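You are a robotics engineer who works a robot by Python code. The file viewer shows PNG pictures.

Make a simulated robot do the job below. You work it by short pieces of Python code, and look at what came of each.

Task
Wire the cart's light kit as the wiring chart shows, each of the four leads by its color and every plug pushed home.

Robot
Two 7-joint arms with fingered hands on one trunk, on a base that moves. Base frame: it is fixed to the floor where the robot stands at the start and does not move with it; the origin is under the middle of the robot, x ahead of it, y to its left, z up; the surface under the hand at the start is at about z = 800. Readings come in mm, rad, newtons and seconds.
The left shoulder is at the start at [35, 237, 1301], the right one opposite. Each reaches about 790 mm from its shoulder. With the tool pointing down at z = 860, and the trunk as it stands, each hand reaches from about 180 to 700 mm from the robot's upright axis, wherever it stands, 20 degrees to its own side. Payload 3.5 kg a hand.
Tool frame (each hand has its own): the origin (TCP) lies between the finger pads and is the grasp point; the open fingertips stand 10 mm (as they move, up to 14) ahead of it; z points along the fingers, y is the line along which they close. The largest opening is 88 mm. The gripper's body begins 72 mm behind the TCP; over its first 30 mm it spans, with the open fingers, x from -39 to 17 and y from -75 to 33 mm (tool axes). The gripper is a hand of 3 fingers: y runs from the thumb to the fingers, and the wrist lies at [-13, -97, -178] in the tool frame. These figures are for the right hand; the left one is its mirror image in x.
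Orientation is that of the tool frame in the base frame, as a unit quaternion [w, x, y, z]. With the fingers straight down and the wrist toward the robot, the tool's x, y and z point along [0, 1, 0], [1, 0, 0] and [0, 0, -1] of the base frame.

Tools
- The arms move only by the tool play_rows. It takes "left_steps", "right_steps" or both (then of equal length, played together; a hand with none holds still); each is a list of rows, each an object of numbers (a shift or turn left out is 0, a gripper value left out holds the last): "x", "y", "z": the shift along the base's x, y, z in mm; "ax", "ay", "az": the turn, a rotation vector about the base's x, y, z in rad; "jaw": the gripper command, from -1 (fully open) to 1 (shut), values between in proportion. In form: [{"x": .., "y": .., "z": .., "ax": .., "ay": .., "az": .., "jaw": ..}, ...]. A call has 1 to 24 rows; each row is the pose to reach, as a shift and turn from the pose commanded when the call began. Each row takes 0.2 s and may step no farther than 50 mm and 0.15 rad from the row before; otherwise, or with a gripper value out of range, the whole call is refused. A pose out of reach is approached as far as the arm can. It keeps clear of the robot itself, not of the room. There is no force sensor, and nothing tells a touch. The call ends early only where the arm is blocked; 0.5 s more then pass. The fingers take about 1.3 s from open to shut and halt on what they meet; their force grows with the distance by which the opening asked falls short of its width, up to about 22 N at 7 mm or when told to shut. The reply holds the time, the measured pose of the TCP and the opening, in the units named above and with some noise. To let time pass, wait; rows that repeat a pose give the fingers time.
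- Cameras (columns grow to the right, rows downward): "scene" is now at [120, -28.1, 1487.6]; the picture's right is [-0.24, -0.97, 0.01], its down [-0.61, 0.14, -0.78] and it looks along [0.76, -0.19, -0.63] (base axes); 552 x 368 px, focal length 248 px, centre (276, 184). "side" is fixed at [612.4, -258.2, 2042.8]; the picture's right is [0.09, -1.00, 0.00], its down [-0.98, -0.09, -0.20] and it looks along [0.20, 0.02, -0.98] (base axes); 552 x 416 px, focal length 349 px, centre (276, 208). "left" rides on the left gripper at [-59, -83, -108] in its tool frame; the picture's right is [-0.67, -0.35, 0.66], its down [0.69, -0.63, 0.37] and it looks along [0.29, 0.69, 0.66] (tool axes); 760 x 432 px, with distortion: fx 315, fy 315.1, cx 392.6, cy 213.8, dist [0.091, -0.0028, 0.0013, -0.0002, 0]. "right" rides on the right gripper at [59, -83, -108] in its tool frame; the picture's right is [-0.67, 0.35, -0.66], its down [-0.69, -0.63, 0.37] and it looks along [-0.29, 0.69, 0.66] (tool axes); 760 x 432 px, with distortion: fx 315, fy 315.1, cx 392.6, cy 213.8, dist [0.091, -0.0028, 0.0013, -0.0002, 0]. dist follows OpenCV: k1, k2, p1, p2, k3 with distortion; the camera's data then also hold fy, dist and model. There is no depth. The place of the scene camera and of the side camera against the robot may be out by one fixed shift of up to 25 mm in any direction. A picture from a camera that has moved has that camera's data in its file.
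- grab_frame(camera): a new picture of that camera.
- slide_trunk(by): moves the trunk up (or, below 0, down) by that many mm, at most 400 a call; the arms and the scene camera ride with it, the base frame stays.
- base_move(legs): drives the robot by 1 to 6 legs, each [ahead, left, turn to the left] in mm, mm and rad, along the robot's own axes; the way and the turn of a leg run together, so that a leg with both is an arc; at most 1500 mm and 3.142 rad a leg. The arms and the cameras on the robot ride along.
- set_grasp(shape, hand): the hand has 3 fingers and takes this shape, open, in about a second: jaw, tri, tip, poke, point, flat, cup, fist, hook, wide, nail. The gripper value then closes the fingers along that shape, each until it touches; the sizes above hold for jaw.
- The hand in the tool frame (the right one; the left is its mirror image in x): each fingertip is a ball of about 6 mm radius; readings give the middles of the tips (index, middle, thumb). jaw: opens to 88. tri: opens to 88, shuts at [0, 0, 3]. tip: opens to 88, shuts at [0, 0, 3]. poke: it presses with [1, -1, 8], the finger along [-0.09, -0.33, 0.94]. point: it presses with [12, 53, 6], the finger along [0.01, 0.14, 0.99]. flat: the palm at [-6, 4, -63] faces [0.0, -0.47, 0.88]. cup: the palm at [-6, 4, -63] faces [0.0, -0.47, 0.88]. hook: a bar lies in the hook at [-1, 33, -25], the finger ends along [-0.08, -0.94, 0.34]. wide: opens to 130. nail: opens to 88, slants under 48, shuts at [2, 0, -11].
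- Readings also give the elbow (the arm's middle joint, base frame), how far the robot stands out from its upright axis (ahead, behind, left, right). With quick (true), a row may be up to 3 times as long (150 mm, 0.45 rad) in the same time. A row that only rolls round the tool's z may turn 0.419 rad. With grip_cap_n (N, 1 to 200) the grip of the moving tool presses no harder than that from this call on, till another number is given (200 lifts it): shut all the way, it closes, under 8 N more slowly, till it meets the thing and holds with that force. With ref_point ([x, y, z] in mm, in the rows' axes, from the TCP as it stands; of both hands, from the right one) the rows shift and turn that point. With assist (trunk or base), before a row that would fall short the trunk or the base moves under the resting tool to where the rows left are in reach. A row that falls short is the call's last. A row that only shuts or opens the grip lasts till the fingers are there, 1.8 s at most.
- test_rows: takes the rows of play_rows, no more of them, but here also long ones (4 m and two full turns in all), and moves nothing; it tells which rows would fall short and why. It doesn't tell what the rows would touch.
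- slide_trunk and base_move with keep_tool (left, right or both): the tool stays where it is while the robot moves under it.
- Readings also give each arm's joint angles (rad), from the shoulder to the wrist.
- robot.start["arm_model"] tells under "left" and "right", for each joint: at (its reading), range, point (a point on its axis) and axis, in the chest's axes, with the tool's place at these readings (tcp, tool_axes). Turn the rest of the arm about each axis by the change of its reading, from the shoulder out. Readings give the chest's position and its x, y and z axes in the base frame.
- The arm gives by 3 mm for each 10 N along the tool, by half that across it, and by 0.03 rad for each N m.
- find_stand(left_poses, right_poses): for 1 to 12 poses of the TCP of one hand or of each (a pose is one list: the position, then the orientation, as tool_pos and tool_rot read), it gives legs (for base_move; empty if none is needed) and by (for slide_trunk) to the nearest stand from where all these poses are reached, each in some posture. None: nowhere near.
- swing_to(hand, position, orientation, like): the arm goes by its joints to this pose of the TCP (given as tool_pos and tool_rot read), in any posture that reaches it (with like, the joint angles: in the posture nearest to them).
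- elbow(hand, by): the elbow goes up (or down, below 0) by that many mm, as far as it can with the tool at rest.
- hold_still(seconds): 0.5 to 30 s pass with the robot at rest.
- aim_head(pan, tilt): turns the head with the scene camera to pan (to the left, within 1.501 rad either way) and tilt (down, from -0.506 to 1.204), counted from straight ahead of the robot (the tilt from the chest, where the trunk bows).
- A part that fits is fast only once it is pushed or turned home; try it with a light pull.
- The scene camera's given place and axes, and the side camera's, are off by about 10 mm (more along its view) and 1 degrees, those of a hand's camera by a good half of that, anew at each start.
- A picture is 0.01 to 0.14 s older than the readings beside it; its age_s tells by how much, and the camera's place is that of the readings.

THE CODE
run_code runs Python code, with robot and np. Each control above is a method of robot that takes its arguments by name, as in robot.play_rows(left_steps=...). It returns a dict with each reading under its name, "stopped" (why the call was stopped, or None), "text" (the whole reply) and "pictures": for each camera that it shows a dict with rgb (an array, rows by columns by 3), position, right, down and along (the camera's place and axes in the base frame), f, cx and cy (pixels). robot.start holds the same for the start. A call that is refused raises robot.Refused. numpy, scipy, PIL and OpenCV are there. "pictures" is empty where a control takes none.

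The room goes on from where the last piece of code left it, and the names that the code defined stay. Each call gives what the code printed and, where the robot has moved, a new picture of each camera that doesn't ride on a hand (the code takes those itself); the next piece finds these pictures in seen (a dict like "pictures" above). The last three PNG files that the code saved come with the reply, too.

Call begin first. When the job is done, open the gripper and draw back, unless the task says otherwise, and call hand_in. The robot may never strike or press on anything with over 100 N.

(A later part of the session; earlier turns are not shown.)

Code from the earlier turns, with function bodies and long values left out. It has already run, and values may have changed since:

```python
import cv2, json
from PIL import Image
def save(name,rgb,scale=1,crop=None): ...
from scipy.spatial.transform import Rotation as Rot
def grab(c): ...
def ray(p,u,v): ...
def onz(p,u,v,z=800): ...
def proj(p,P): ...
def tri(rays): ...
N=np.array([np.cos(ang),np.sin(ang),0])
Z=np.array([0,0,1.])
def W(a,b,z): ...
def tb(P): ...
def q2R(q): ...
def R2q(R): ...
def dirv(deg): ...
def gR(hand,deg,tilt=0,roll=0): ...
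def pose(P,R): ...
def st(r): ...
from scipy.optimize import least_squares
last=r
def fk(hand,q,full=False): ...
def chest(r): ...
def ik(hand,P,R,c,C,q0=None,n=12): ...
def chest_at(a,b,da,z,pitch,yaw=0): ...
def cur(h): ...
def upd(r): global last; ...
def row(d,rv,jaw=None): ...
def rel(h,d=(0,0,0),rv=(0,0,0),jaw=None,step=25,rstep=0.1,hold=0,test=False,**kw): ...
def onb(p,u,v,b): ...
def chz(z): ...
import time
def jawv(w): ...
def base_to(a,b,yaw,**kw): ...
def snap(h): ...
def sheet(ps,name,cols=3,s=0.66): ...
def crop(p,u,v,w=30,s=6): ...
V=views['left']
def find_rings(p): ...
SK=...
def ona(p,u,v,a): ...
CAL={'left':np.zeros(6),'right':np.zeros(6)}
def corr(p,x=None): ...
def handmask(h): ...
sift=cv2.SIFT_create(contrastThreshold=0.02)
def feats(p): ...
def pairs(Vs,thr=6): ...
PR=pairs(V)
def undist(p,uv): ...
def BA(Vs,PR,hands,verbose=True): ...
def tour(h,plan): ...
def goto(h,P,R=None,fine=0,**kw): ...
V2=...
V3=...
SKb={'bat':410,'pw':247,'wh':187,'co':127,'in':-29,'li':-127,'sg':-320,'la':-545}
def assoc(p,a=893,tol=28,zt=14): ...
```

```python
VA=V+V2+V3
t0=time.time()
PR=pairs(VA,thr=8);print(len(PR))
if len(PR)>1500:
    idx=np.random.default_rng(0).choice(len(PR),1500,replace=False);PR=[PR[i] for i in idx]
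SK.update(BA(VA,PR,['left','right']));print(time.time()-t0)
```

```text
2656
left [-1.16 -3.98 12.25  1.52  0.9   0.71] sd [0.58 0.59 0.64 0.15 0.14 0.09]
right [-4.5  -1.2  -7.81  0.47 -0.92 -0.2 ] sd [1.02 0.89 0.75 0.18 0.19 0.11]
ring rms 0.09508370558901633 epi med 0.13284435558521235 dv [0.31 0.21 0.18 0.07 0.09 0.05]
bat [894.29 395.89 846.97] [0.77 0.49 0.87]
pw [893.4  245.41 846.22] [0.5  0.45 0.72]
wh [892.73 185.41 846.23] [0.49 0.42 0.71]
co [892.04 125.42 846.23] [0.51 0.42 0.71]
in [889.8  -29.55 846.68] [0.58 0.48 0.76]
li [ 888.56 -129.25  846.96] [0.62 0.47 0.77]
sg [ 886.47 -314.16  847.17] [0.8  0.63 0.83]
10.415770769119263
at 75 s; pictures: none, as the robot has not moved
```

```python
ang=-0.336
N=np.array([np.cos(ang),np.sin(ang),0]);T=np.array([-np.sin(ang),np.cos(ang),0])
for k in SK: print(k,tb(SK[k]))
SKb={k:tb(SK[k])[1] for k in SK};SKb['la']=-525
def score(rgb,col):
    im=np.asarray(rgb).astype(np.float32);R_,G_,B_=im[...,0],im[...,1],im[...,2];S=R_+G_+B_+15
    if col=='blue': return (B_-R_)/S,0.06
    if col=='green': return (G_-R_)/S,0.07
    if col=='red': return (R_-1.7*G_)/S,0.06
    if col=='yellow': return (G_-2.2*B_)/S,0.0
def blob(p,col,uv,maxd=25,s=3):
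    sc,th=score(p['rgb'],col)
    u0,v0=int(max(0,uv[0]-110)),int(max(0,uv[1]-110));sub=sc[v0:int(uv[1]+110),u0:int(uv[0]+110)]
    if sub.size==0 or min(sub.shape)<5: return None
    g=cv2.resize(sub,None,fx=s,fy=s,interpolation=cv2.INTER_CUBIC)
    m=(g>th).astype(np.uint8);m=cv2.morphologyEx(m,cv2.MORPH_OPEN,np.ones((3,3),np.uint8))
    cs,_=cv2.findContours(m,cv2.RETR_EXTERNAL,cv2.CHAIN_APPROX_NONE);best=None
    for cn in cs:
        if cv2.contourArea(cn)<40*s*s: continue
        pts=(cn[:,0]+.5)/s-.5+[u0,v0];d=np.linalg.norm(pts.mean(0)-uv)
        if d<maxd and (best is None or d<best[0]): best=(d,pts)
    return None if best is None else best[1]
def circ(C,d,r,n=32):
    e1=np.cross(d,Z) if abs(d[2])<.9 else np.cross(d,N);e1/=np.linalg.norm(e1);e2=np.cross(d,e1);t=np.linspace(0,2*np.pi,n,endpoint=False)
    return C+r*(np.outer(np.cos(t),e1)+np.outer(np.sin(t),e2))
from scipy.spatial import ConvexHull
def cylhull(c,C,d,r,L):
    return ConvexHull(proj(c,np.vstack([circ(C+d*L/2,d,r),circ(C-d*L/2,d,r)])))
def hulldist(h,pts): return (pts@h.equations[:,:2].T+h.equations[:,2]).max(1)
def dvec(yaw,pit): return dirv(yaw)*np.cos(np.radians(pit))+Z*np.sin(np.radians(pit))
def fitplug(Vs,col,C0,yaw0,free=False,zfix=None,maxd=20,rL=None):
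    data=[]
    for p in Vs:
        c=corr(p)
        if (C0-c['position'])@c['along']<40: continue
        uv=proj(c,C0)[0]
        if not(15<uv[0]<745 and 15<uv[1]<417) or (handmask(p['h'])[int(uv[1]),int(uv[0])]==0 and free): continue
        b=blob(p,col,uv,maxd)
        if b is not None: data.append((c,b[::max(1,len(b)//60)]))
    def unpack(x):
        C=x[:3].copy()
        if zfix is not None: C[2]=zfix
        return C,dvec(x[3],x[4] if zfix is None else 0),(x[5] if free else PR_),(x[6] if free else PL_)
    def f(x):
        C,d,r,L=unpack(x);return np.concatenate([hulldist(cylhull(c,C,d,r,L),b) for c,b in data]+[[x[4]*0.02]])
    so=least_squares(f,np.r_[C0,yaw0,0,8,30],loss='soft_l1',f_scale=0.5,diff_step=None)
    C,d,r,L=unpack(so.x);print(col,len(data),tb(C),'yaw,pitch',so.x[3:5],'r,L',round(r,2),round(L,2),'med',np.median(abs(so.fun)).round(2))
    return C,d,so.x[3]
def drawplug(p,C,d,w=60,s=6,extra=None):
    c=corr(p);uv=proj(c,C)[0];im=crop(p,uv[0],uv[1],w,s).copy()
    tf=lambda q:((np.array(q)-uv+w)*s).round().astype(np.int32)
    for Cc,r,L in [(C,PR_,PL_),(C+d*(PL_/2+PIN/2),PINR,PIN)]:
        h=cylhull(c,Cc,d,r,L);cv2.polylines(im,[tf(h.points[h.vertices])],True,(255,255,255),1,cv2.LINE_AA)
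    if extra is not None:
        for q in proj(c,extra): cv2.drawMarker(im,tuple(int(x) for x in tf(q)),(0,255,255),cv2.MARKER_CROSS,12,1)
    return im
PR_,PL_,PIN,PINR=8,30,12,2.75
c=corr(V[1])
b1=onz(c,(901-502)*k_,94*k_,809) if (k_:=1/0.66) else 0;b2=onz(c,(935-502)*k_,120*k_,809)
B1=fitplug(VA,'blue',b1,60,free=True);B2=fitplug(VA,'blue',b2,60,free=True)
c=corr(V3[3]);g1=onz(c,(1181-1004)*k_,(732-570)*k_,809);g2=onz(c,(1175-1004)*k_,(769-570)*k_,809)
G1=fitplug(VA,'green',g1,-75,free=True);G2=fitplug(VA,'green',g2,-75,free=True)
```

```text
bat [889.88 405.71 846.97]
pw [890.64 255.22 846.22]
wh [890.64 195.22 846.23]
co [890.61 135.22 846.23]
in [890.07 -19.76 846.68]
li [ 889.93 -119.47  846.96]
sg [ 889.88 -304.39  847.17]
la [ 921.05 -544.9   838.  ]
blue 11 [712.76  21.1  810.05] yaw,pitch [63.31 -6.41] r,L 6.04 24.64 med 0.5
blue 9 [676.19  36.92 810.03] yaw,pitch [64.7  -7.28] r,L 6.11 24.62 med 0.55
green 3 [ 659.84 -303.73  808.72] yaw,pitch [-67.42  -3.01] r,L 6.2 25.52 med 0.35
green 3 [ 621.86 -318.25  808.46] yaw,pitch [-68.21  -1.43] r,L 6.17 25.7 med 0.33
at 75 s; pictures: none, as the robot has not moved
```

```python
PR_,PL_,PIN,PINR=6.2,25.5,10,2.5
ims=[drawplug(V[1],B2[0],B2[1],45,5),drawplug(V[7],B2[0],B2[1],45,5),drawplug(V[8],B1[0],B1[1],45,5)]
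ims2=[drawplug(V3[3],G2[0],G2[1],45,5),drawplug(V3[4],G2[0],G2[1],45,5),drawplug(V3[5],G2[0],G2[1],45,5)]
Image.fromarray(np.vstack([np.hstack(ims),np.hstack(ims2)])).save('v.png')
```

```text
at 75 s; pictures: v.png
```

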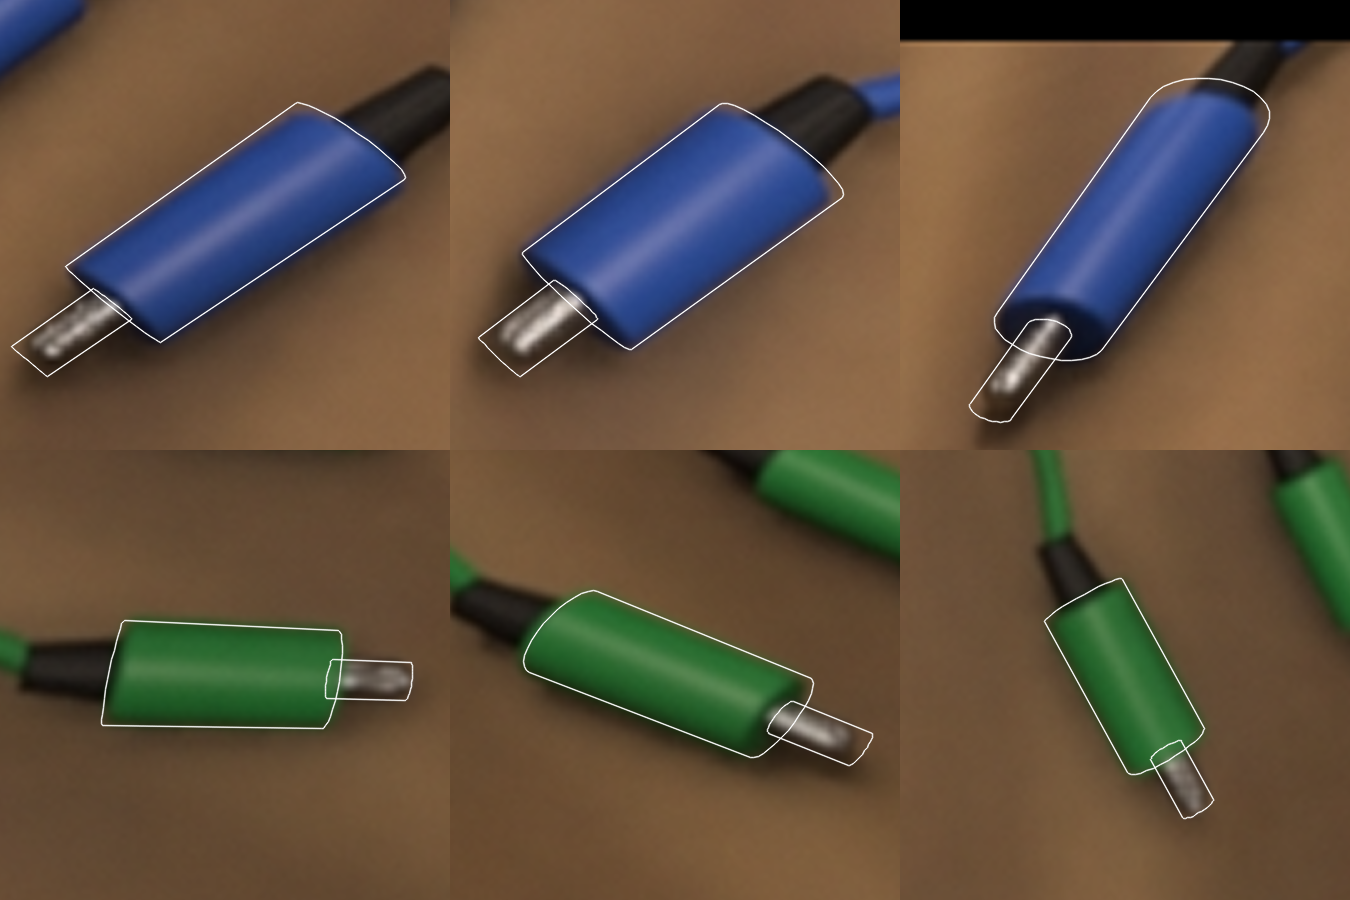

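```python
PR_,PL_,PIN,PINR=6.05,25,9.8,2.6
goto('right',W(520,-250,1000),gR('right',-70,0))
r=base_to(70,230,0);st(r)
P=W(620,440,930);R=gR('left',90,0)
c,C=chest(last)
for o in ik('left',P,R,c,C,q0=[0.5,1.0,-0.8,1.8,0.8,-1.3,1.4],n=3): print(o)
```

```text
left tb [ 446.11  582.14 1000.7 ] w 87.7 q [-1.127, 1.759, 1.169, 2.515, 1.15, -1.189, 1.726] elb [ 109.59  756.54 1231.4 ]
right tb [ 514.4    66.63 1001.4 ] w 87.7 q [0.85, 1.021, -0.37, 2.248, 1.754, -1.782, 0.974] elb [ 328.03 -231.38 1047.6 ]
base [ 72.37 225.58] -0.32 chest [  86.85  225.97 1146.1 ] pitch -7.856934156978125 [[0.9388, -0.3131, -0.1438], [0.3163, 0.9487, -0.0009], [0.1367, -0.0447, 0.9896]] [-223.0, 231.0] [500.0, 257.0, 605.0, 533.0] stopped None t 80.6
(np.float64(0.02274237638786806), np.float64(0.6040873575119456), array([ 1.07,  1.05, -0.86,  1.91,  1.29, -1.59,  1.5 ]))
(np.float64(0.005603221986029553), np.float64(0.5979717881208264), array([ 1.22,  1.13, -1.07,  1.92,  1.3 , -1.45,  1.55]))
(np.float64(0.050308818386521084), np.float64(0.40607612171358687), array([ 1.72,  1.19, -1.74,  1.92, -2.46,  1.07, -2.04]))
at 81 s; pictures: scene, side
```

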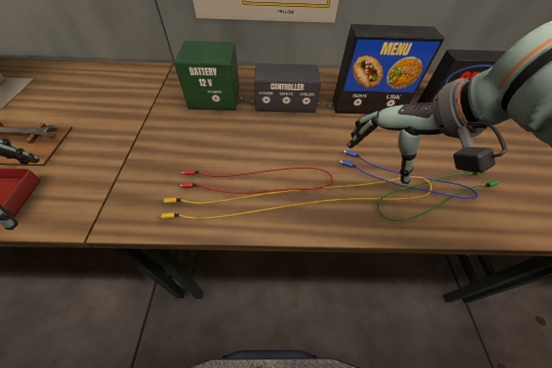

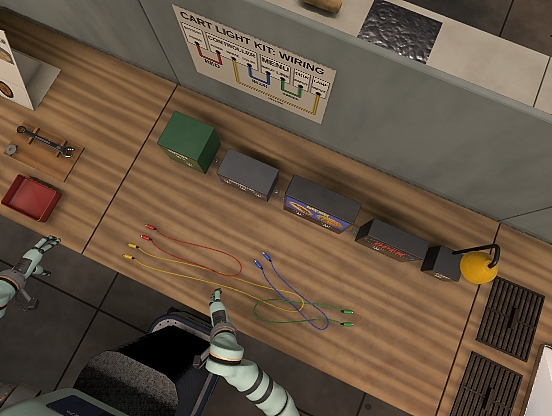

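```python
def swing(h,P,R,like):
    return upd(robot.swing_to(hand=h,position=[float(x) for x in P],orientation=R2q(R),like=[float(x) for x in like]))
swing('left',W(620,480,980),gR('left',90,0),[1.07,1.05,-0.86,1.91,1.29,-1.59,1.5]);st(last)
Vr=tour('left',[((640,510,880),90,0,0),((690,520,870),75,0,0),((620,520,870),100,10,0),((600,540,900),80,0,0)])
sheet(Vr,'v.png',2,1);st(last)
for p in Vr: print([ona(corr(p),*o['uv'],890.3).round(1).tolist() for o in p['rings']])
```

```text
left tb [619.64 479.84 979.9 ] w 87.7 q [1.107, 1.201, -0.777, 1.939, 1.466, -1.593, 1.419] elb [ 328.61  699.89 1116.1 ]
right tb [ 514.95   65.34 1001.7 ] w 87.7 q [0.853, 1.025, -0.368, 2.253, 1.761, -1.784, 0.979] elb [ 329.31 -229.88 1047.8 ]
base [ 72.34 225.67] -0.32 chest [  89.77  223.39 1144.2 ] pitch -8.00155635070126 [[0.9383, -0.313, -0.1467], [0.3164, 0.9486, -0.0001], [0.1392, -0.0463, 0.9892]] [-223.0, 231.0] [615.0, 257.0, 543.0, 535.0] stopped None t 84.5
left tb [598.08 539.46 899.4 ] w 87.7 q [0.812, 1.332, -0.737, 1.918, 1.333, -1.154, 0.984] elb [ 269.24  733.7  1101.2 ]
right tb [ 514.82   65.72 1001.8 ] w 87.7 q [0.853, 1.025, -0.368, 2.253, 1.759, -1.784, 0.979] elb [ 329.31 -229.88 1047.8 ]
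base [ 72.34 225.67] -0.32 chest [  89.87  225.22 1144.5 ] pitch -7.989984699111694 [[0.9384, -0.313, -0.1464], [0.3164, 0.9486, -0.0004], [0.139, -0.046, 0.9892]] [-223.0, 231.0] [596.0, 257.0, 575.0, 534.0] stopped None t 91.7
[[890.3, 405.9, 846.6]]
[[890.3, 405.7, 846.1]]
[]
[[890.3, 406.2, 846.1]]
at 92 s; pictures: scene, side, v.png
```

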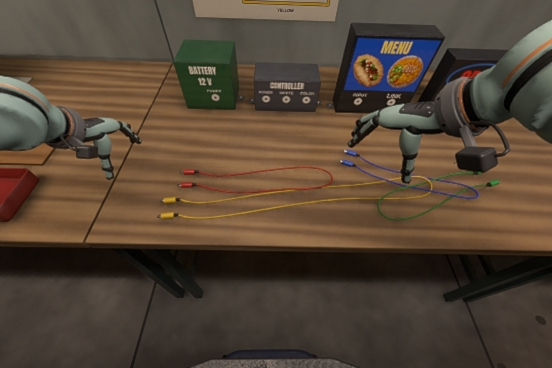

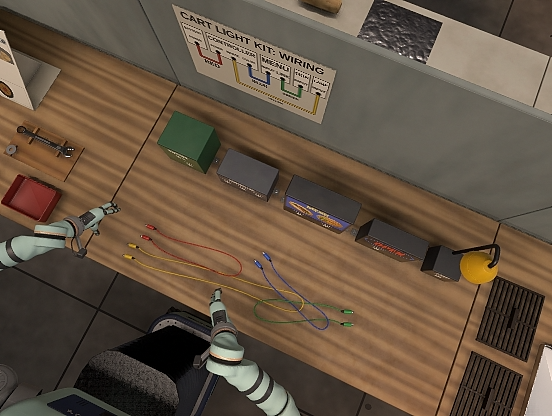

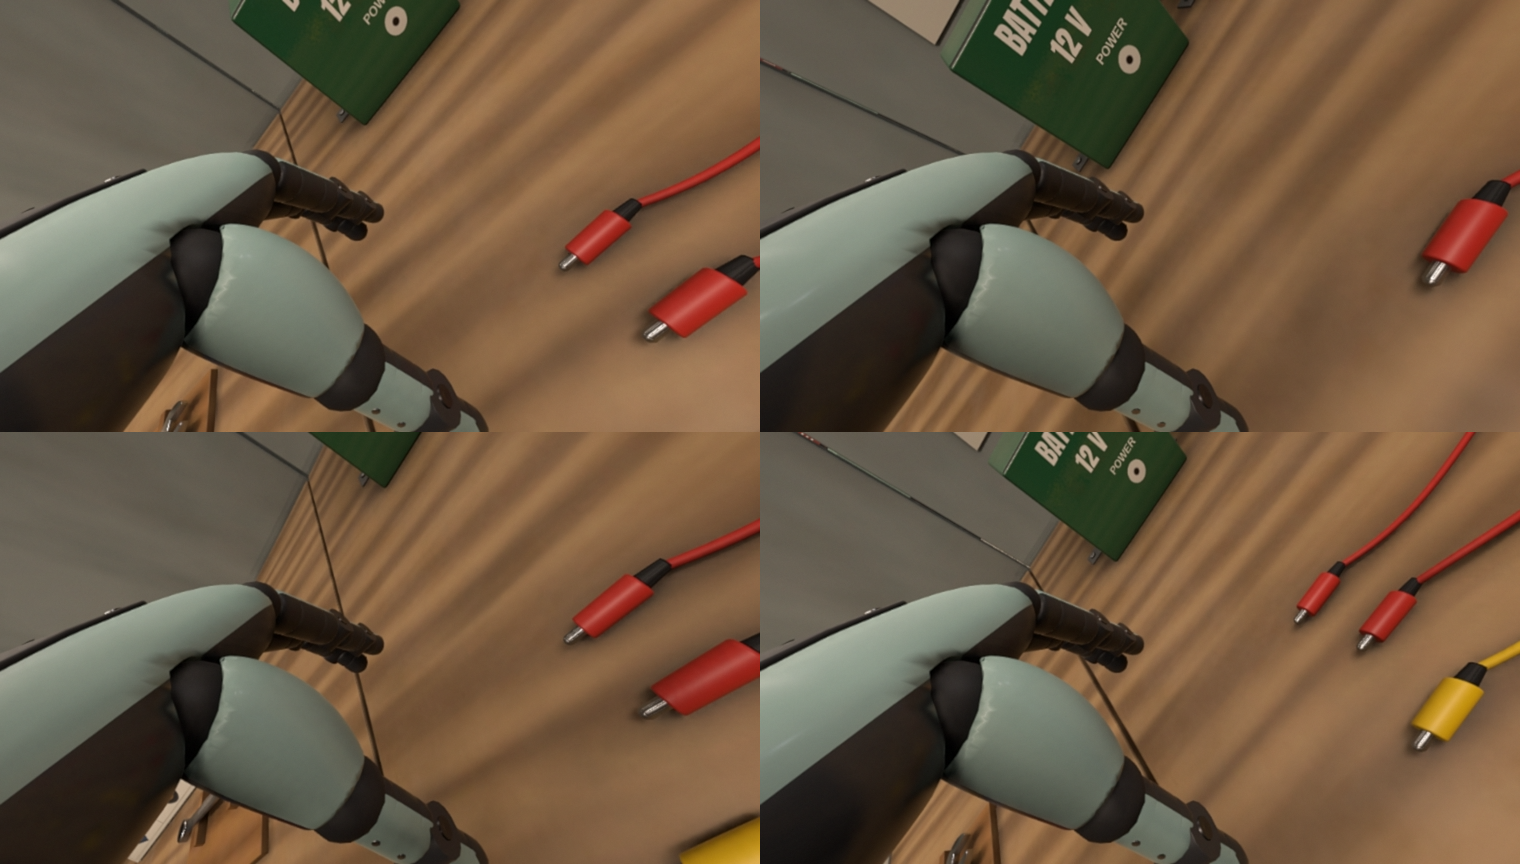

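```python
c=corr(Vr[0])
R1=fitplug(Vr,'red',onz(c,598,236,809),90,maxd=30)
R2=fitplug([Vr[0],Vr[3]],'red',onz(c,699,302,809),90,maxd=30)
ims=[drawplug(p,R1[0],R1[1],60,3) for p in Vr]
ims2=[drawplug(p,R2[0],R2[1],60,3) for p in Vr]
Image.fromarray(np.vstack([np.hstack(ims),np.hstack(ims2)])).save('v.png')
```

```text
red 4 [636.33 437.22 809.19] yaw,pitch [95.99  5.79] r,L 6.05 25 med 0.83
red 2 [596.17 434.56 809.42] yaw,pitch [95.59  6.3 ] r,L 6.05 25 med 0.7
at 92 s; pictures: v.png
```

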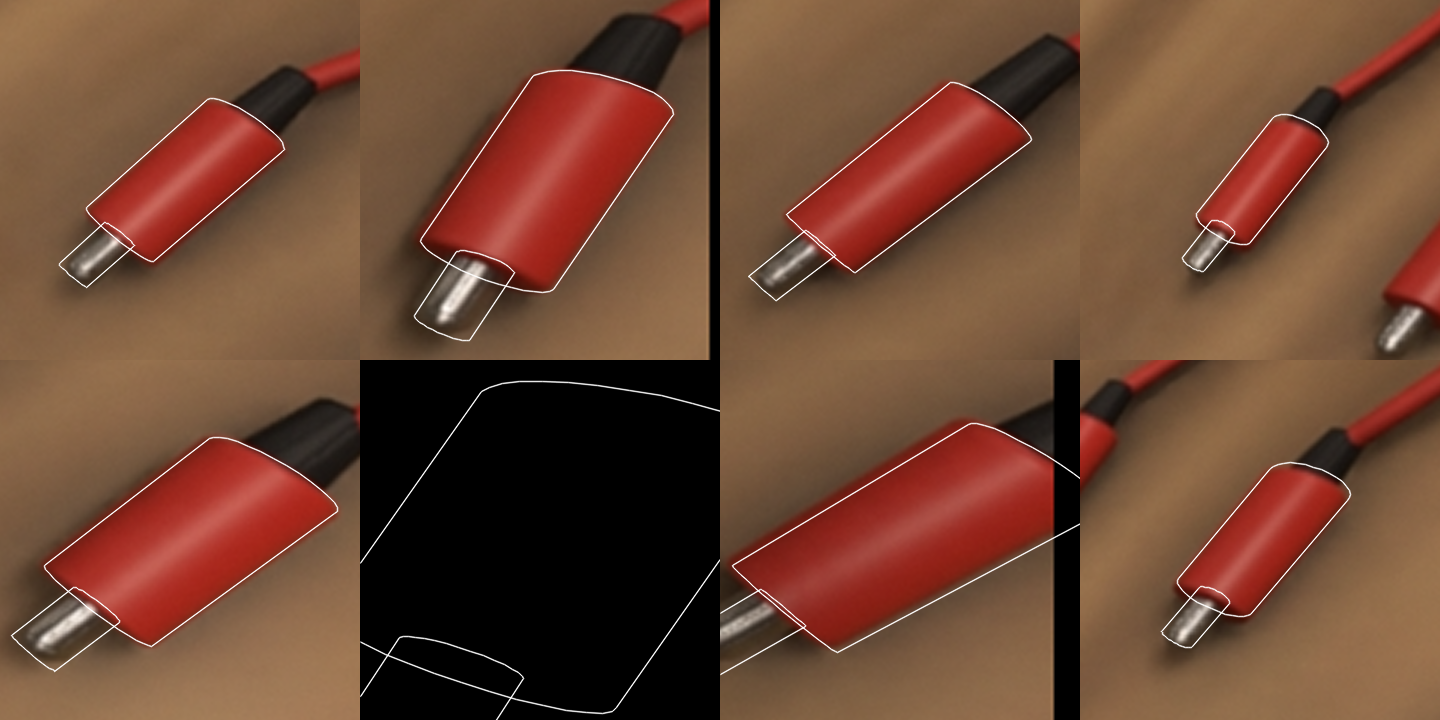

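```python
def camtool(h):
    # calibrated camera pose in the tool frame
    Ps=[];Rs=[]
    for p in VA:
        if p['h']!=h: continue
        c=corr(p);Ps.append(p['tR'].T@(c['position']-p['tp']));Rs.append(p['tR'].T@np.stack([c['right'],c['down'],c['along']],1))
    print(h,np.mean(Ps,0),np.std(Ps,0));return np.mean(Ps,0),Rot.from_matrix(np.array(Rs)).mean().as_matrix()
CT={h:camtool(h) for h in ('left','right')}
def lookpose(h,tgt,R,px,D):
    cp,cR=CT[h];d=undist(V[0],[px])[0]
    return tgt-R@(cp+cR@d*D)
def look(h,tgt,R,px,D,go=True):
    P=lookpose(h,tgt,R,px,D);print('look tcp',tb(P),'cam',tb(P+R@CT[h][0]))
    t=goto(h,P,R,test=True)
    if not t.startswith('every'): print(t[:300]);return None
    if not go: return None
    goto(h,P,R);p=snap(h);return p
rel('right',jaw=0.9)
pa=look('right',R1[0],gR('right',-15,0,0),(400,90),270)
save('r.png',pa['rgb'],1.5);st(last)
R1=fitplug(Vr+[pa],'red',R1[0],95,maxd=20)
R2=fitplug([Vr[0],Vr[3],pa],'red',R2[0],95,maxd=20)
```

```text
left [ -57.39  -72.78 -102.21] [0.73 1.11 0.72]
right [  64.68  -89.64 -111.43] [0.33 0.86 0.78]
look tcp [654.69 278.83 825.32] cam [569.01 208.98 936.75]
left tb [598.27 541.33 900.8 ] w 87.7 q [0.808, 1.328, -0.738, 1.916, 1.33, -1.152, 0.986] elb [ 267.67  733.36 1101.2 ]
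right tb [653.87 279.63 822.8 ] w 2.9 q [1.127, 0.173, -0.597, 0.96, 1.468, -1.368, -0.297] elb [404.37  13.16 994.7 ]
base [ 72.34 225.67] -0.32 chest [  88.54  227.2  1145.9 ] pitch -7.955271710494673 [[0.9385, -0.3132, -0.1454], [0.3164, 0.9486, -0.0015], [0.1384, -0.0446, 0.9894]] [-223.0, 231.0] [623.0, 257.0, 577.0, 301.0] stopped None t 97.2
red 4 [636.33 437.22 809.19] yaw,pitch [95.99  5.79] r,L 6.05 25 med 0.83
red 2 [596.17 434.56 809.42] yaw,pitch [95.59  6.3 ] r,L 6.05 25 med 0.7
at 97 s; pictures: scene, side, r.png
```

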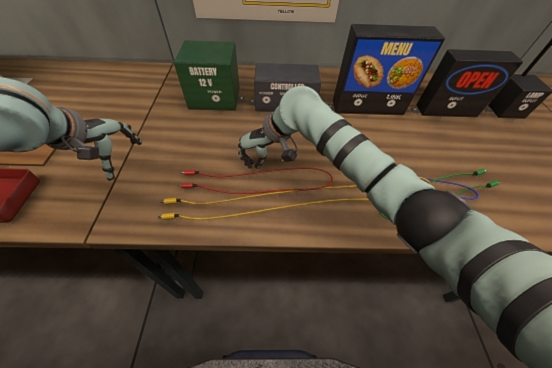

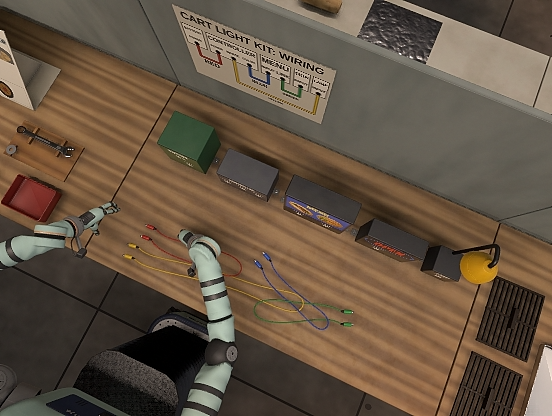

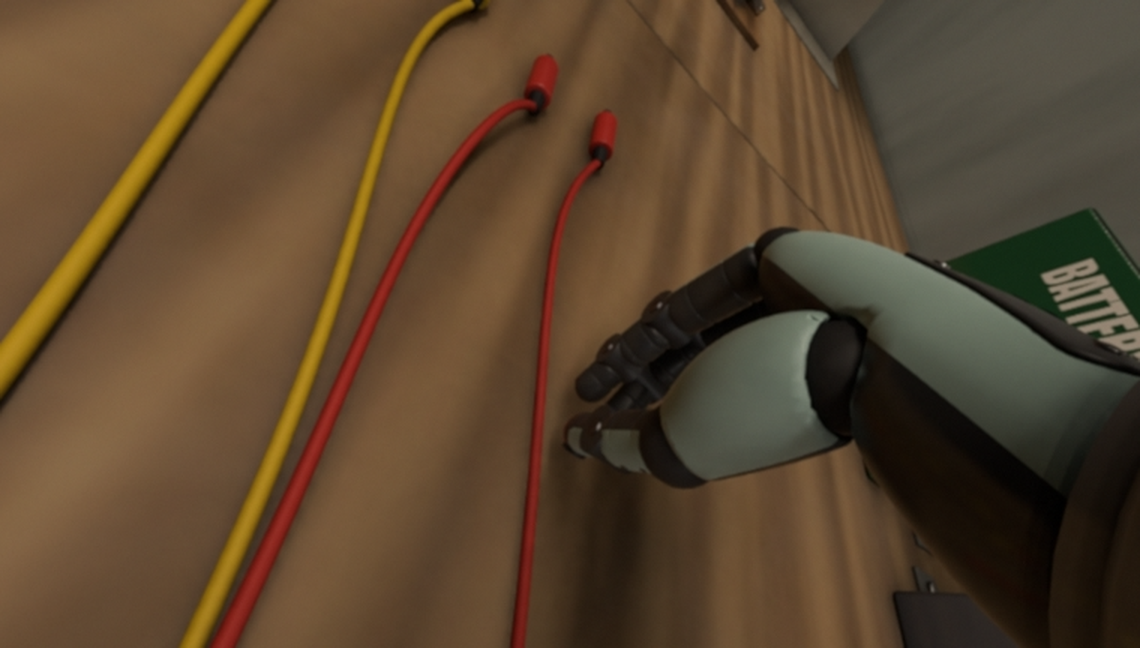

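```python
rel('right',Z*60)
A=[];B=[];Cq=[]
for i in range(8):
    p=snap('left');A.append(p['position']);B.append(p['tp']);Cq.append(np.r_[p['along'],last['left_tool_rot']])
np.set_printoptions(precision=4)
print(np.c_[A,B]);print(np.array(Cq))
A=[grab('left')['position'] for i in range(4)];print(np.array(A))
np.set_printoptions(precision=2)
```

```text
[[ 641.5  303.3 1007.5  743.1  313.6  901. ]
 [ 641.5  303.3 1007.5  743.2  313.6  900.9]
 [ 641.5  303.3 1007.5  743.2  313.6  900.9]
 [ 641.5  303.3 1007.5  743.2  313.6  900.9]
 [ 641.5  303.3 1007.5  743.2  313.6  900.9]
 [ 641.5  303.3 1007.5  743.2  313.6  900.9]
 [ 641.5  303.3 1007.5  743.2  313.6  900.9]
 [ 641.5  303.3 1007.5  743.2  313.6  900.9]]
[[ 0.7453 -0.0855 -0.6613  0.      0.861   0.509   0.    ]
 [ 0.7453 -0.0854 -0.6613  0.      0.861   0.509   0.    ]
 [ 0.7452 -0.0854 -0.6614  0.      0.861   0.509   0.    ]
 [ 0.7452 -0.0854 -0.6614  0.      0.861   0.509   0.    ]
 [ 0.7452 -0.0854 -0.6614  0.      0.861   0.509   0.    ]
 [ 0.7453 -0.0854 -0.6613  0.      0.861   0.509   0.    ]
 [ 0.7452 -0.0854 -0.6614  0.      0.861   0.509   0.    ]
 [ 0.7453 -0.0854 -0.6614  0.      0.861   0.509   0.    ]]
[[ 641.5  303.3 1007.5]
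 [ 641.5  303.3 1007.5]
 [ 641.5  303.3 1007.5]
 [ 641.5  303.3 1007.5]]
at 102 s; pictures: scene, side
```

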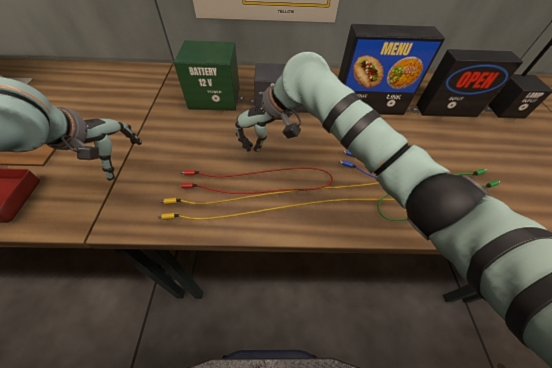

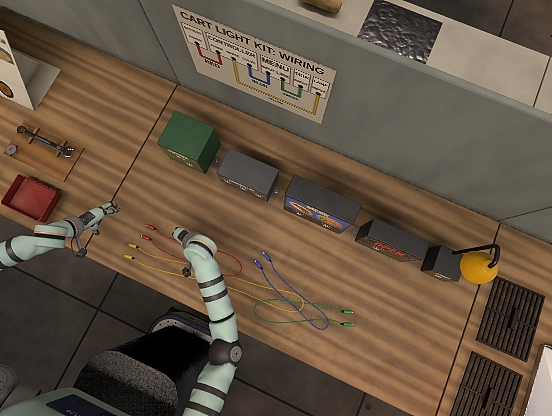

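```python
def toolpose(p):
    c=corr(p);cp,cR=CT[p['h']];R=np.stack([c['right'],c['down'],c['along']],1)@cR.T
    return c['position']-R@cp,R
def here(h):
    p=dict(grab(h));p['h']=h;return toolpose(p)
def fine(h,P,R,n=3,tol=0.35,step=15,**kw):
    for i in range(n+1):
        p0,R0=here(h);rv=Rot.from_matrix(R@R0.T).as_rotvec();e=P-p0
        if (np.linalg.norm(e)<tol and np.linalg.norm(rv)<0.006) or i==n: break
        if i>0 and np.linalg.norm(e)>6: print('large residual');break
        r=rel(h,e,rv,step=step,hold=2,**kw)
        if r['stopped']: break
    print('fine',h,i,tb(p0-P),np.degrees(np.linalg.norm(rv)).round(2));return p0,R0
def look(h,tgt,R,px,D,go=True,zmin=835):
    P=lookpose(h,tgt,R,px,D);print('look tcp',tb(P),'cam',tb(P+R@CT[h][0]))
    if P[2]<zmin or P@N>850: print('unsafe');return None
    t=goto(h,P,R,test=True)
    if not t.startswith('every'): print(t[:300]);return None
    if not go: return None
    goto(h,P,R);p=snap(h);return p
rel('left',jaw=jawv(29));print(last['left_grip_width'],last['left_fingertips'])
Rg=gR('left',R1[2],15);Pg=R1[0]-dirv(R1[2])*5;Pg[2]=813.2
goto('left',Pg+Z*50,Rg);fine('left',Pg+Z*20,Rg)
pl=snap('left');pr=snap('right')
R1b=fitplug(Vr+[pl],'red',R1[0],95,maxd=30)
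a=drawplug(pl,R1[0],R1[1],90,4,extra=[Pg]);b=drawplug(pr,R1[0],R1[1],60,6,extra=[Pg])
Image.fromarray(np.hstack([a,b])).save('v.png')
```

```text
28.6 [[-4.9, 20.5, 3.4], [9.4, 20.2, 3.7], [0.2, -20.8, 1.7]]
fine left 3 [ 0.05  1.09 -0.46] 0.54
red 5 [636.35 437.21 809.19] yaw,pitch [95.82  5.29] r,L 6.05 25 med 0.94
at 110 s; pictures: scene, side, v.png
```

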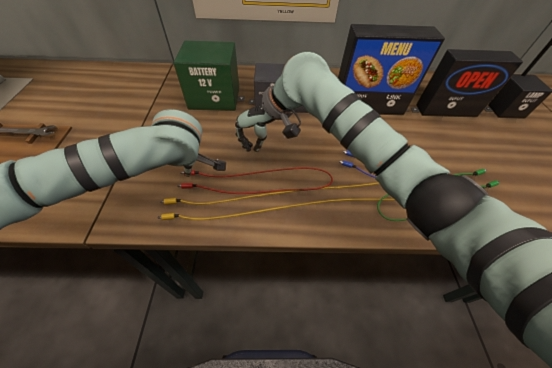

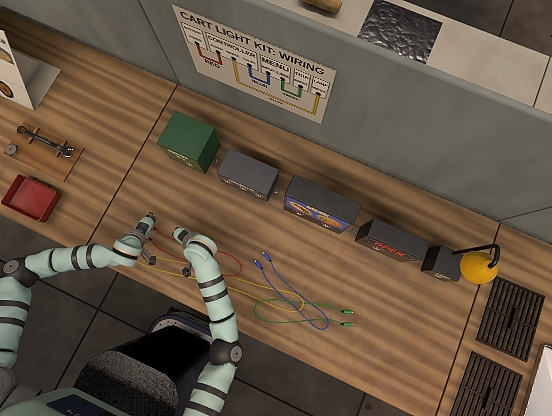

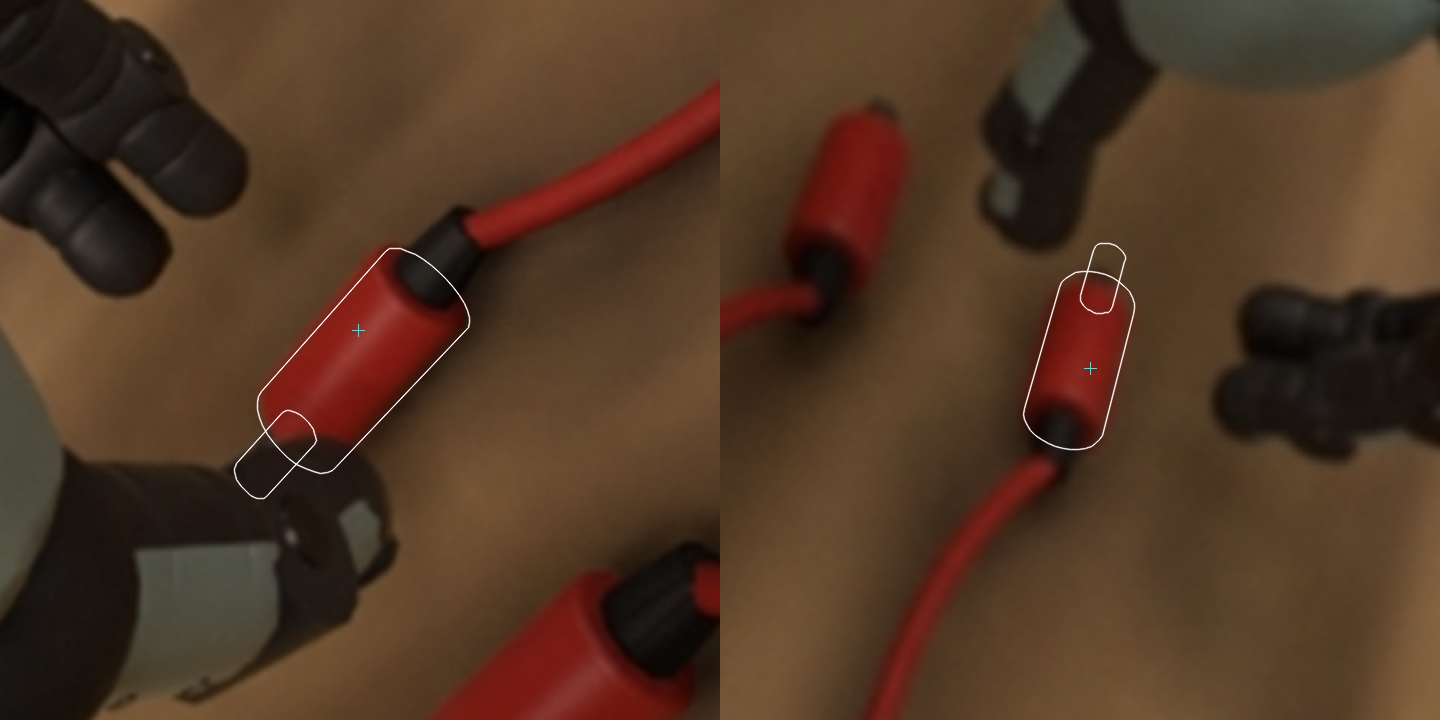

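```python
p0,R0=here('left')
def show(tag):
    p,R=here('left');print(tag,tb(p-p0),np.degrees(tb(Rot.from_matrix(R@R0.T).as_rotvec())),'read',tb(cur('left')[0]-p0),last['time'],last['chest position'])
for d in [0*N,0*N,N,N,N,-N,-N,-N,T,T,-T,-T,Z,Z,-Z,-Z,0.3*Z,0.3*Z,0.3*Z]:
    rel('left',d,hold=2);show(tb(d))
upd(robot.hold_still(seconds=1));show('hold')
```

```text
[0. 0. 0.] [-0.    0.01 -0.1 ] [0. 0. 0.] read [-0.07 -0.84 -0.3 ] 110.6 [158.4, 183.2, 1146.0]
[0. 0. 0.] [0. 0. 0.] [0. 0. 0.] read [-0.07 -0.84 -0.3 ] 111.3 [158.4, 183.2, 1146.0]
[ 1. -0.  0.] [ 0.13 -0.37  0.11] [ 0. -0.  0.] read [ 0.09 -1.32 -0.1 ] 112.0 [158.4, 183.2, 1146.0]
[ 1. -0.  0.] [ 0.48 -1.76 -0.93] [-0.02 -0.07  0.02] read [ 0.71 -2.48 -0.9 ] 112.7 [158.4, 183.1, 1146.0]
[ 1. -0.  0.] [ 0.52 -1.3   0.36] [-0.   -0.05  0.01] read [ 2.92 -2.13 -0.8 ] 113.5 [158.4, 183.1, 1146.0]
[-1.  0. -0.] [ 0.17 -2.16  0.55] [ 0.04 -0.14  0.07] read [ 2.42 -2.83 -1.7 ] 114.1 [158.4, 183.2, 1146.0]
[-1.  0. -0.] [ 0.77 -1.6  -0.67] [ 0.04 -0.05 -0.  ] read [ 0.32 -1.66 -0.1 ] 114.8 [158.4, 183.2, 1146.0]
[-1.  0. -0.] [-3.43 -1.53  0.2 ] [-0.02 -0.1  -0.02] read [-2.93 -2.69 -0.9 ] 115.5 [158.4, 183.2, 1146.0]
[-0.  1.  0.] [-1.78 -0.42  0.43] [-0.01  0.04  0.05] read [-2.81 -2.12 -1.9 ] 116.2 [158.4, 183.2, 1146.0]
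[-0.  1.  0.] [-1.65  0.15  0.64] [-0.01  0.04  0.05] read [-2.   -1.09 -1.  ] 116.9 [158.4, 183.2, 1146.0]
[ 0. -1. -0.] [-1.35 -0.46 -0.07] [-0.01  0.04  0.06] read [-2.28 -1.19 -1.5 ] 117.8 [158.4, 183.2, 1146.0]
[ 0. -1. -0.] [-1.48 -0.83 -0.45] [-0.01 -0.12  0.04] read [-2.68 -2.18 -2.1 ] 118.5 [158.4, 183.2, 1146.0]
[0. 0. 1.] [-0.35 -2.53  0.12] [ 0.17 -0.11  0.02] read [-0.8  -3.01 -0.3 ] 119.2 [158.4, 183.1, 1146.0]
[0. 0. 1.] [-1.82 -1.26  1.4 ] [ 0.05 -0.09 -0.01] read [-1.29 -2.22  2.2 ] 119.9 [158.4, 183.1, 1146.0]
[ 0.  0. -1.] [-0.74 -1.33 -0.13] [ 0.06 -0.06 -0.04] read [-2.1  -2.93  0.5 ] 120.6 [158.4, 183.2, 1146.0]
[ 0.  0. -1.] [-0.76 -1.34 -0.15] [ 0.05 -0.05 -0.04] read [-2.1  -2.93  0.4 ] 121.3 [158.4, 183.2, 1146.0]
[0.  0.  0.3] [-0.75 -1.34 -0.15] [ 0.05 -0.05 -0.04] read [-2.1  -2.93  0.5 ] 122.0 [158.4, 183.2, 1146.0]
[0.  0.  0.3] [-0.76 -1.34 -0.15] [ 0.05 -0.05 -0.04] read [-2.1  -2.93  0.5 ] 122.7 [158.4, 183.2, 1146.0]
[0.  0.  0.3] [-0.75 -1.33 -0.14] [ 0.05 -0.05 -0.04] read [-2.1  -2.93  0.5 ] 123.4 [158.4, 183.2, 1146.0]
hold [-0.76 -1.34 -0.15] [ 0.05 -0.05 -0.04] read [-2.1  -2.93  0.5 ] 124.4 [158.4, 183.2, 1146.0]
at 124 s; pictures: scene, side
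```

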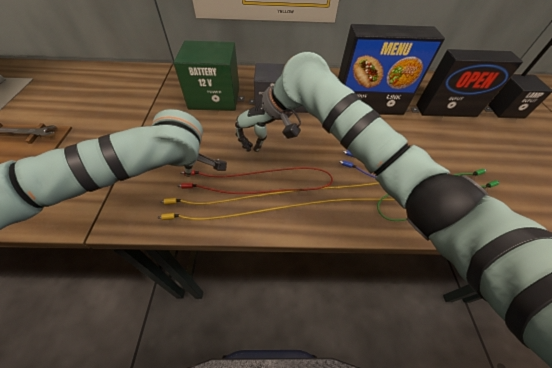

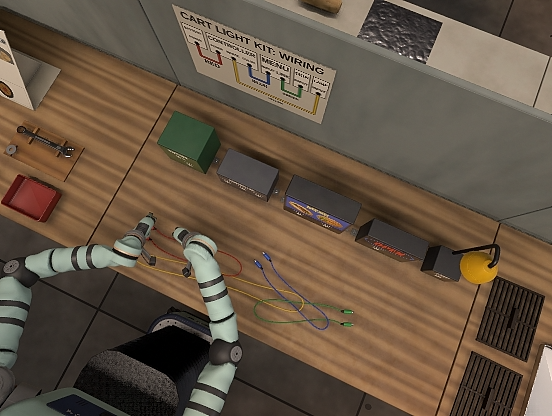

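```python
def imgpos():
    p=dict(grab('left'));p['h']='left';c=corr(p)
    out=[]
    for Rk in (R1,R2):
        uv=proj(c,Rk[0])[0];sc,th=score(p['rgb'],'red')
        out.append(uv)
    return p,out
p,o=imgpos();g0=np.asarray(p['rgb']).astype(np.float32)[...,0]-np.asarray(p['rgb']).astype(np.float32)[...,1]
u,v=(o[0]+np.array([22,-18])).astype(int);tpl=g0[v-22:v+22,u-22:u+22]
def track(p):
    g=np.asarray(p['rgb']).astype(np.float32);g=g[...,0]-g[...,1]
    a=cv2.resize(g[v-40:v+40,u-40:u+40],None,fx=8,fy=8,interpolation=cv2.INTER_CUBIC);b=cv2.resize(tpl,None,fx=8,fy=8,interpolation=cv2.INTER_CUBIC)
    m=cv2.matchTemplate(a,b,cv2.TM_CCOEFF_NORMED);_,mx,_,loc=cv2.minMaxLoc(m);return np.array(loc)/8-18
cum=np.zeros(3);c0=corr(p)
for d in [N,N,N,-N,-N,-N,T,T,T,-T,-T,-T,Z,Z,Z,-Z,-Z,-Z,5*Z,-5*Z,5*T,-5*T]:
    rel('left',d,hold=2);cum+=d
    p,o2=imgpos()
    print(tb(cum),'img',track(p),'from cam reading',o2[0]-o[0],'from command',proj(c0,R1[0]-cum)[0]-o[0])
```

```text
[ 1. -0.  0.] img [0.62 1.75] from cam reading [1.04 2.31] from command [0.86 1.87]
[ 2. -0.  0.] img [2.5  4.25] from cam reading [0.51 4.43] from command [1.73 3.76]
[ 3. -0.  0.] img [4.88 5.25] from cam reading [1.06 6.46] from command [2.6  5.67]
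[2. 0. 0.] img [3.75 4.75] from cam reading [2.77 6.05] from command [1.73 3.76]
[1. 0. 0.] img [2.62 3.62] from cam reading [1.48 3.56] from command [0.86 1.87]
[-0.  0.  0.] img [2.12 1.  ] from cam reading [1.55 0.18] from command [0. 0.]
[-0.  1.  0.] img [ 1.75 -0.88] from cam reading [ 1.12 -0.86] from command [ 1.21 -1.22]
[-0.  2.  0.] img [ 2.88 -1.38] from cam reading [ 2.18 -1.16] from command [ 2.43 -2.45]
[-0.  3.  0.] img [ 3.75 -3.62] from cam reading [ 3.59 -4.92] from command [ 3.66 -3.68]
[-0.  2.  0.] img [ 3.62 -2.12] from cam reading [ 4.57 -1.45] from command [ 2.43 -2.45]
[-0.  1.  0.] img [ 1.88 -0.75] from cam reading [ 2.61 -0.22] from command [ 1.21 -1.22]
[-0. -0.  0.] img [-0.38  0.  ] from cam reading [0.3  1.19] from command [0. 0.]
[-0. -0.  1.] img [2.88 0.62] from cam reading [1.47 0.97] from command [1.54 0.06]
[-0. -0.  2.] img [2.62 0.62] from cam reading [1.43 0.96] from command [3.07 0.12]
[-0. -0.  3.] img [4.   1.62] from cam reading [ 3.27 -2.18] from command [4.59 0.17]
[-0. -0.  2.] img [2.38 2.25] from cam reading [ 0.67 -2.18] from command [3.07 0.12]
[-0. -0.  1.] img [2.12 1.38] from cam reading [0.84 2.37] from command [1.54 0.06]
[-0. -0.  0.] img [1.75 1.25] from cam reading [1.94 0.09] from command [0. 0.]
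[-0. -0.  5.] img [8.62 1.  ] from cam reading [10.47  0.13] from command [7.59 0.29]
[-0. -0.  0.] img [1.88 1.12] from cam reading [1.94 0.19] from command [0. 0.]
[-0.  5.  0.] img [ 8.   -5.38] from cam reading [ 8.56 -3.44] from command [ 6.14 -6.17]
[-0. -0.  0.] img [0.38 0.75] from cam reading [-1.06 -1.34] from command [0. 0.]
at 140 s; pictures: scene, side
```

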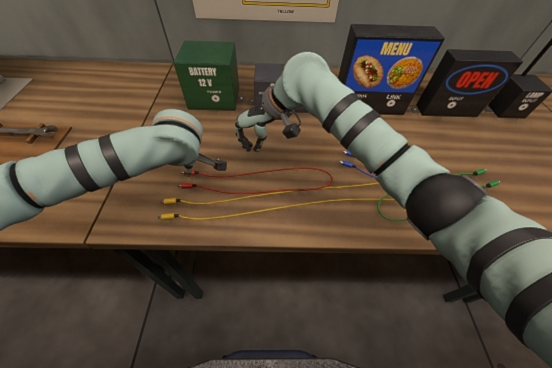

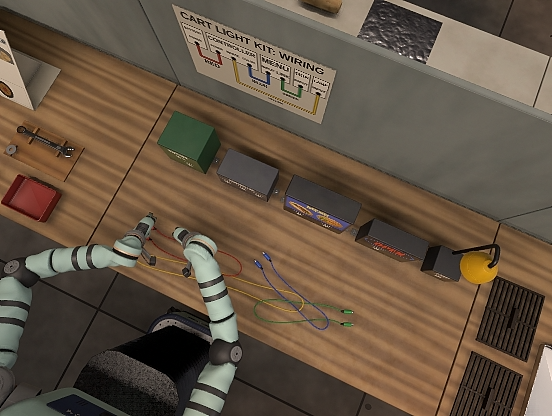

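```python
def camA(p):
    A=np.stack([p['right'],p['down'],p['along']],1);U,_,Vt=np.linalg.svd(A);return U@Vt
allv=VA+Vr+[pa,pl,pr]
OFF={}
for h in ('left','right'):
    o=np.array([camA(p).T@(p['tp']-p['position']) for p in allv if p['h']==h]);OFF[h]=o.mean(0)
    rr=Rot.from_matrix(np.array([p['tR'].T@camA(p) for p in allv if p['h']==h]));print(h,o.mean(0),o.std(0),np.degrees((rr*rr.mean().inv()).as_rotvec().std(0)))
    OFF[h+'R']=rr.mean().as_matrix();print(-OFF[h+'R']@OFF[h])
def avg(p):
    if not p.get('avg'):
        p['position']=0.5*(np.array(p['position'])+p['tp']-camA(p)@OFF[p['h']]);p['avg']=True
    return p
for p in allv: avg(p)
def snap(h,wait=True):
    if wait: upd(robot.hold_still(seconds=0.5))
    p=dict(grab(h));p['tp'],p['tR']=cur(h);p['h']=h;p['base']=list(last['robot x, y, heading']);return avg(p)
def here(h): return toolpose(snap(h,False))
import inspect
def BA(Vs,PR,hands,verbose=True):
    keys=[k for k in SKb if sum(k in p['obs'] for p in Vs)>=2]
    I=np.array([x[0] for x in PR],int);J=np.array([x[1] for x in PR],int)
    da=undist(Vs[0],[x[2] for x in PR]);db=undist(Vs[0],[x[3] for x in PR])
    P0=[tri([ray(corr(p),*p['obs'][k]['uv']) for p in Vs if k in p['obs']])[0] for k in keys]
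    nh=len(hands);nv=len(Vs)
    def f(x,parts=False):
        cal={h:x[6*i:6*i+6] for i,h in enumerate(hands)};P=x[6*nh:6*nh+3*len(keys)].reshape(-1,3);dv=x[6*nh+3*len(keys):].reshape(-1,6)
        cs=[corr(p,cal.get(p['h'],CAL[p['h']])+dv[i]) for i,p in enumerate(Vs)]
        r1=[]
        for c in cs:
            ks=[k for k in keys if k in c['obs']]
            if ks: r1.append((proj(c,[P[keys.index(k)] for k in ks])-np.array([c['obs'][k]['uv'] for k in ks])).ravel())
        r1=np.concatenate(r1)
        O=np.array([c['position'] for c in cs]);A=np.array([np.stack([c['right'],c['down'],c['along']],1) for c in cs])
        a=np.einsum('nij,nj->ni',A[I],da);b=np.einsum('nij,nj->ni',A[J],db);t=O[J]-O[I]
        n1=np.cross(t,a);n2=np.cross(t,b)
        r2=315*np.sum(n1*b,1)/np.sqrt((n1**2).sum(1)+(n2**2).sum(1))
        if parts: return r1,r2,dv
        r2w=r2/0.3;r2w=np.sign(r2w)*np.sqrt(2*np.log1p(r2w**2/2))
        return np.r_[r1/0.15,r2w*0.7,(dv/np.array([.45,.45,.45,.06,.06,.06])).ravel(),(x[:6*nh].reshape(-1,6)/np.array([7,7,10,1,1,1])).ravel()]
    x0=np.r_[np.concatenate([CAL[h] for h in hands]) if hands else [],np.ravel(P0),np.zeros(6*nv)]
    so=least_squares(f,x0,max_nfev=30);x=so.x
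    cov=np.linalg.inv(so.jac.T@so.jac);sd=np.sqrt(np.diag(cov))
    r1,r2,dv=f(x,True)
    for i,h in enumerate(hands): CAL[h]=x[6*i:6*i+6].copy();print(h,CAL[h],'sd',sd[6*i:6*i+6])
    print('ring rms',r1.std(),'epi med',np.median(abs(r2)),'dv',dv.std(0))
    res={}
    for i,k in enumerate(keys):
        res[k]=x[6*nh+3*i:6*nh+3*i+3];print(k,tb(res[k]),sd[6*nh+3*i:6*nh+3*i+3])
    return res
for p in Vr: assoc(p,890.3)
VA=VA+Vr
PR=pairs(VA,thr=2);idx=np.random.default_rng(0).choice(len(PR),min(len(PR),2000),replace=False);PR=[PR[i] for i in idx]
SK.update(BA(VA,PR,['left','right']))
def mkCT():
    for h in ('left','right'):
        CT[h]=(OFF[h+'R']@(CAL[h][:3]-OFF[h]),OFF[h+'R']@Rot.from_rotvec(CAL[h][3:]/100).as_matrix());print(CT[h][0])
mkCT()
R1=fitplug(Vr+[pl],'red',R1[0],95,maxd=30)
B1=fitplug(V+V2+V3,'blue',B1[0],63);G1=fitplug(V3,'green',G1[0],-67)
```

```text
left [  2.16  26.7  146.56] [0.7  0.93 0.82] [0.09 0.08 0.08]
[ -58.63  -84.17 -108.05]
right [ -2.89  27.41 146.57] [0.77 0.59 0.85] [0.1  0.09 0.06]
[  58.54  -83.6  -108.75]
left [-0.78 -3.26 13.31  1.62  1.05  0.76] sd [0.48 0.48 0.58 0.09 0.1  0.06]
right [-4.93 -0.8  -6.63  0.5  -1.04 -0.18] sd [0.76 0.69 0.65 0.13 0.13 0.08]
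ring rms 0.043680617385402486 epi med 0.10063305124155947 dv [0.37 0.23 0.25 0.02 0.03 0.03]
bat [890.39 405.43 845.14] [0.54 0.44 0.73]
pw [890.43 255.15 845.07] [0.45 0.41 0.67]
wh [890.3  195.17 845.12] [0.45 0.39 0.66]
co [890.16 135.23 845.17] [0.45 0.39 0.65]
in [889.9  -19.54 845.34] [0.48 0.41 0.67]
li [ 889.64 -119.29  845.64] [0.51 0.42 0.69]
sg [ 889.38 -304.11  845.91] [0.61 0.55 0.71]
[ -56.55  -72.6  -100.95]
[  64.27  -89.42 -110.19]
red 5 [636.46 437.13 807.9 ] yaw,pitch [96.02  6.48] r,L 6.05 25 med 0.89
blue 11 [712.85  21.41 808.94] yaw,pitch [62.68 -7.47] r,L 6.05 25 med 0.61
green 4 [ 659.96 -303.52  807.5 ] yaw,pitch [-63.71  -7.66] r,L 6.05 25 med 0.47
at 140 s; pictures: none, as the robot has not moved
```

```python
def fine(h,P,R,n=2,tol=0.9,step=15,**kw):
    for i in range(n+1):
        p0,R0=here(h);rv=Rot.from_matrix(R@R0.T).as_rotvec();e=P-p0
        if (np.linalg.norm(e)<tol and np.linalg.norm(rv)<0.008) or i==n: break
        if i>0 and np.linalg.norm(e)>6: print('large residual');break
        r=rel(h,e*(1 if i==0 else 0.7),rv,step=step,hold=2,**kw)
        if r['stopped']: break
    print('fine',h,i,tb(p0-P),np.degrees(np.linalg.norm(rv)).round(2));return p0,R0
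def tips(h):
    P,R=here(h);return np.array([P+R@np.array(t) for t in last[h+'_fingertips']])
Rg=gR('left',R1[2],15);Pg=R1[0]-dirv(R1[2])*5;Pg[2]=811.5
fine('left',Pg+Z*6,Rg,step=8)
fine('left',Pg,Rg,step=3,n=1)
pl=snap('left');pr=snap('right');tp=tips('left');print([tb(t) for t in tp])
a=drawplug(pl,R1[0],R1[1],60,6,extra=tp);b=drawplug(pr,R1[0],R1[1],45,8,extra=tp)
Image.fromarray(np.hstack([a,b])).save('v.png')
```

```text
fine left 2 [0.28 0.83 1.  ] 0.51
fine left 1 [0.73 0.36 0.39] 0.61
[array([657.7 , 430.64, 807.47]), array([656.67, 444.71, 810.86]), array([616.91, 431.01, 809.98])]
at 144 s; pictures: scene, side, v.png
```

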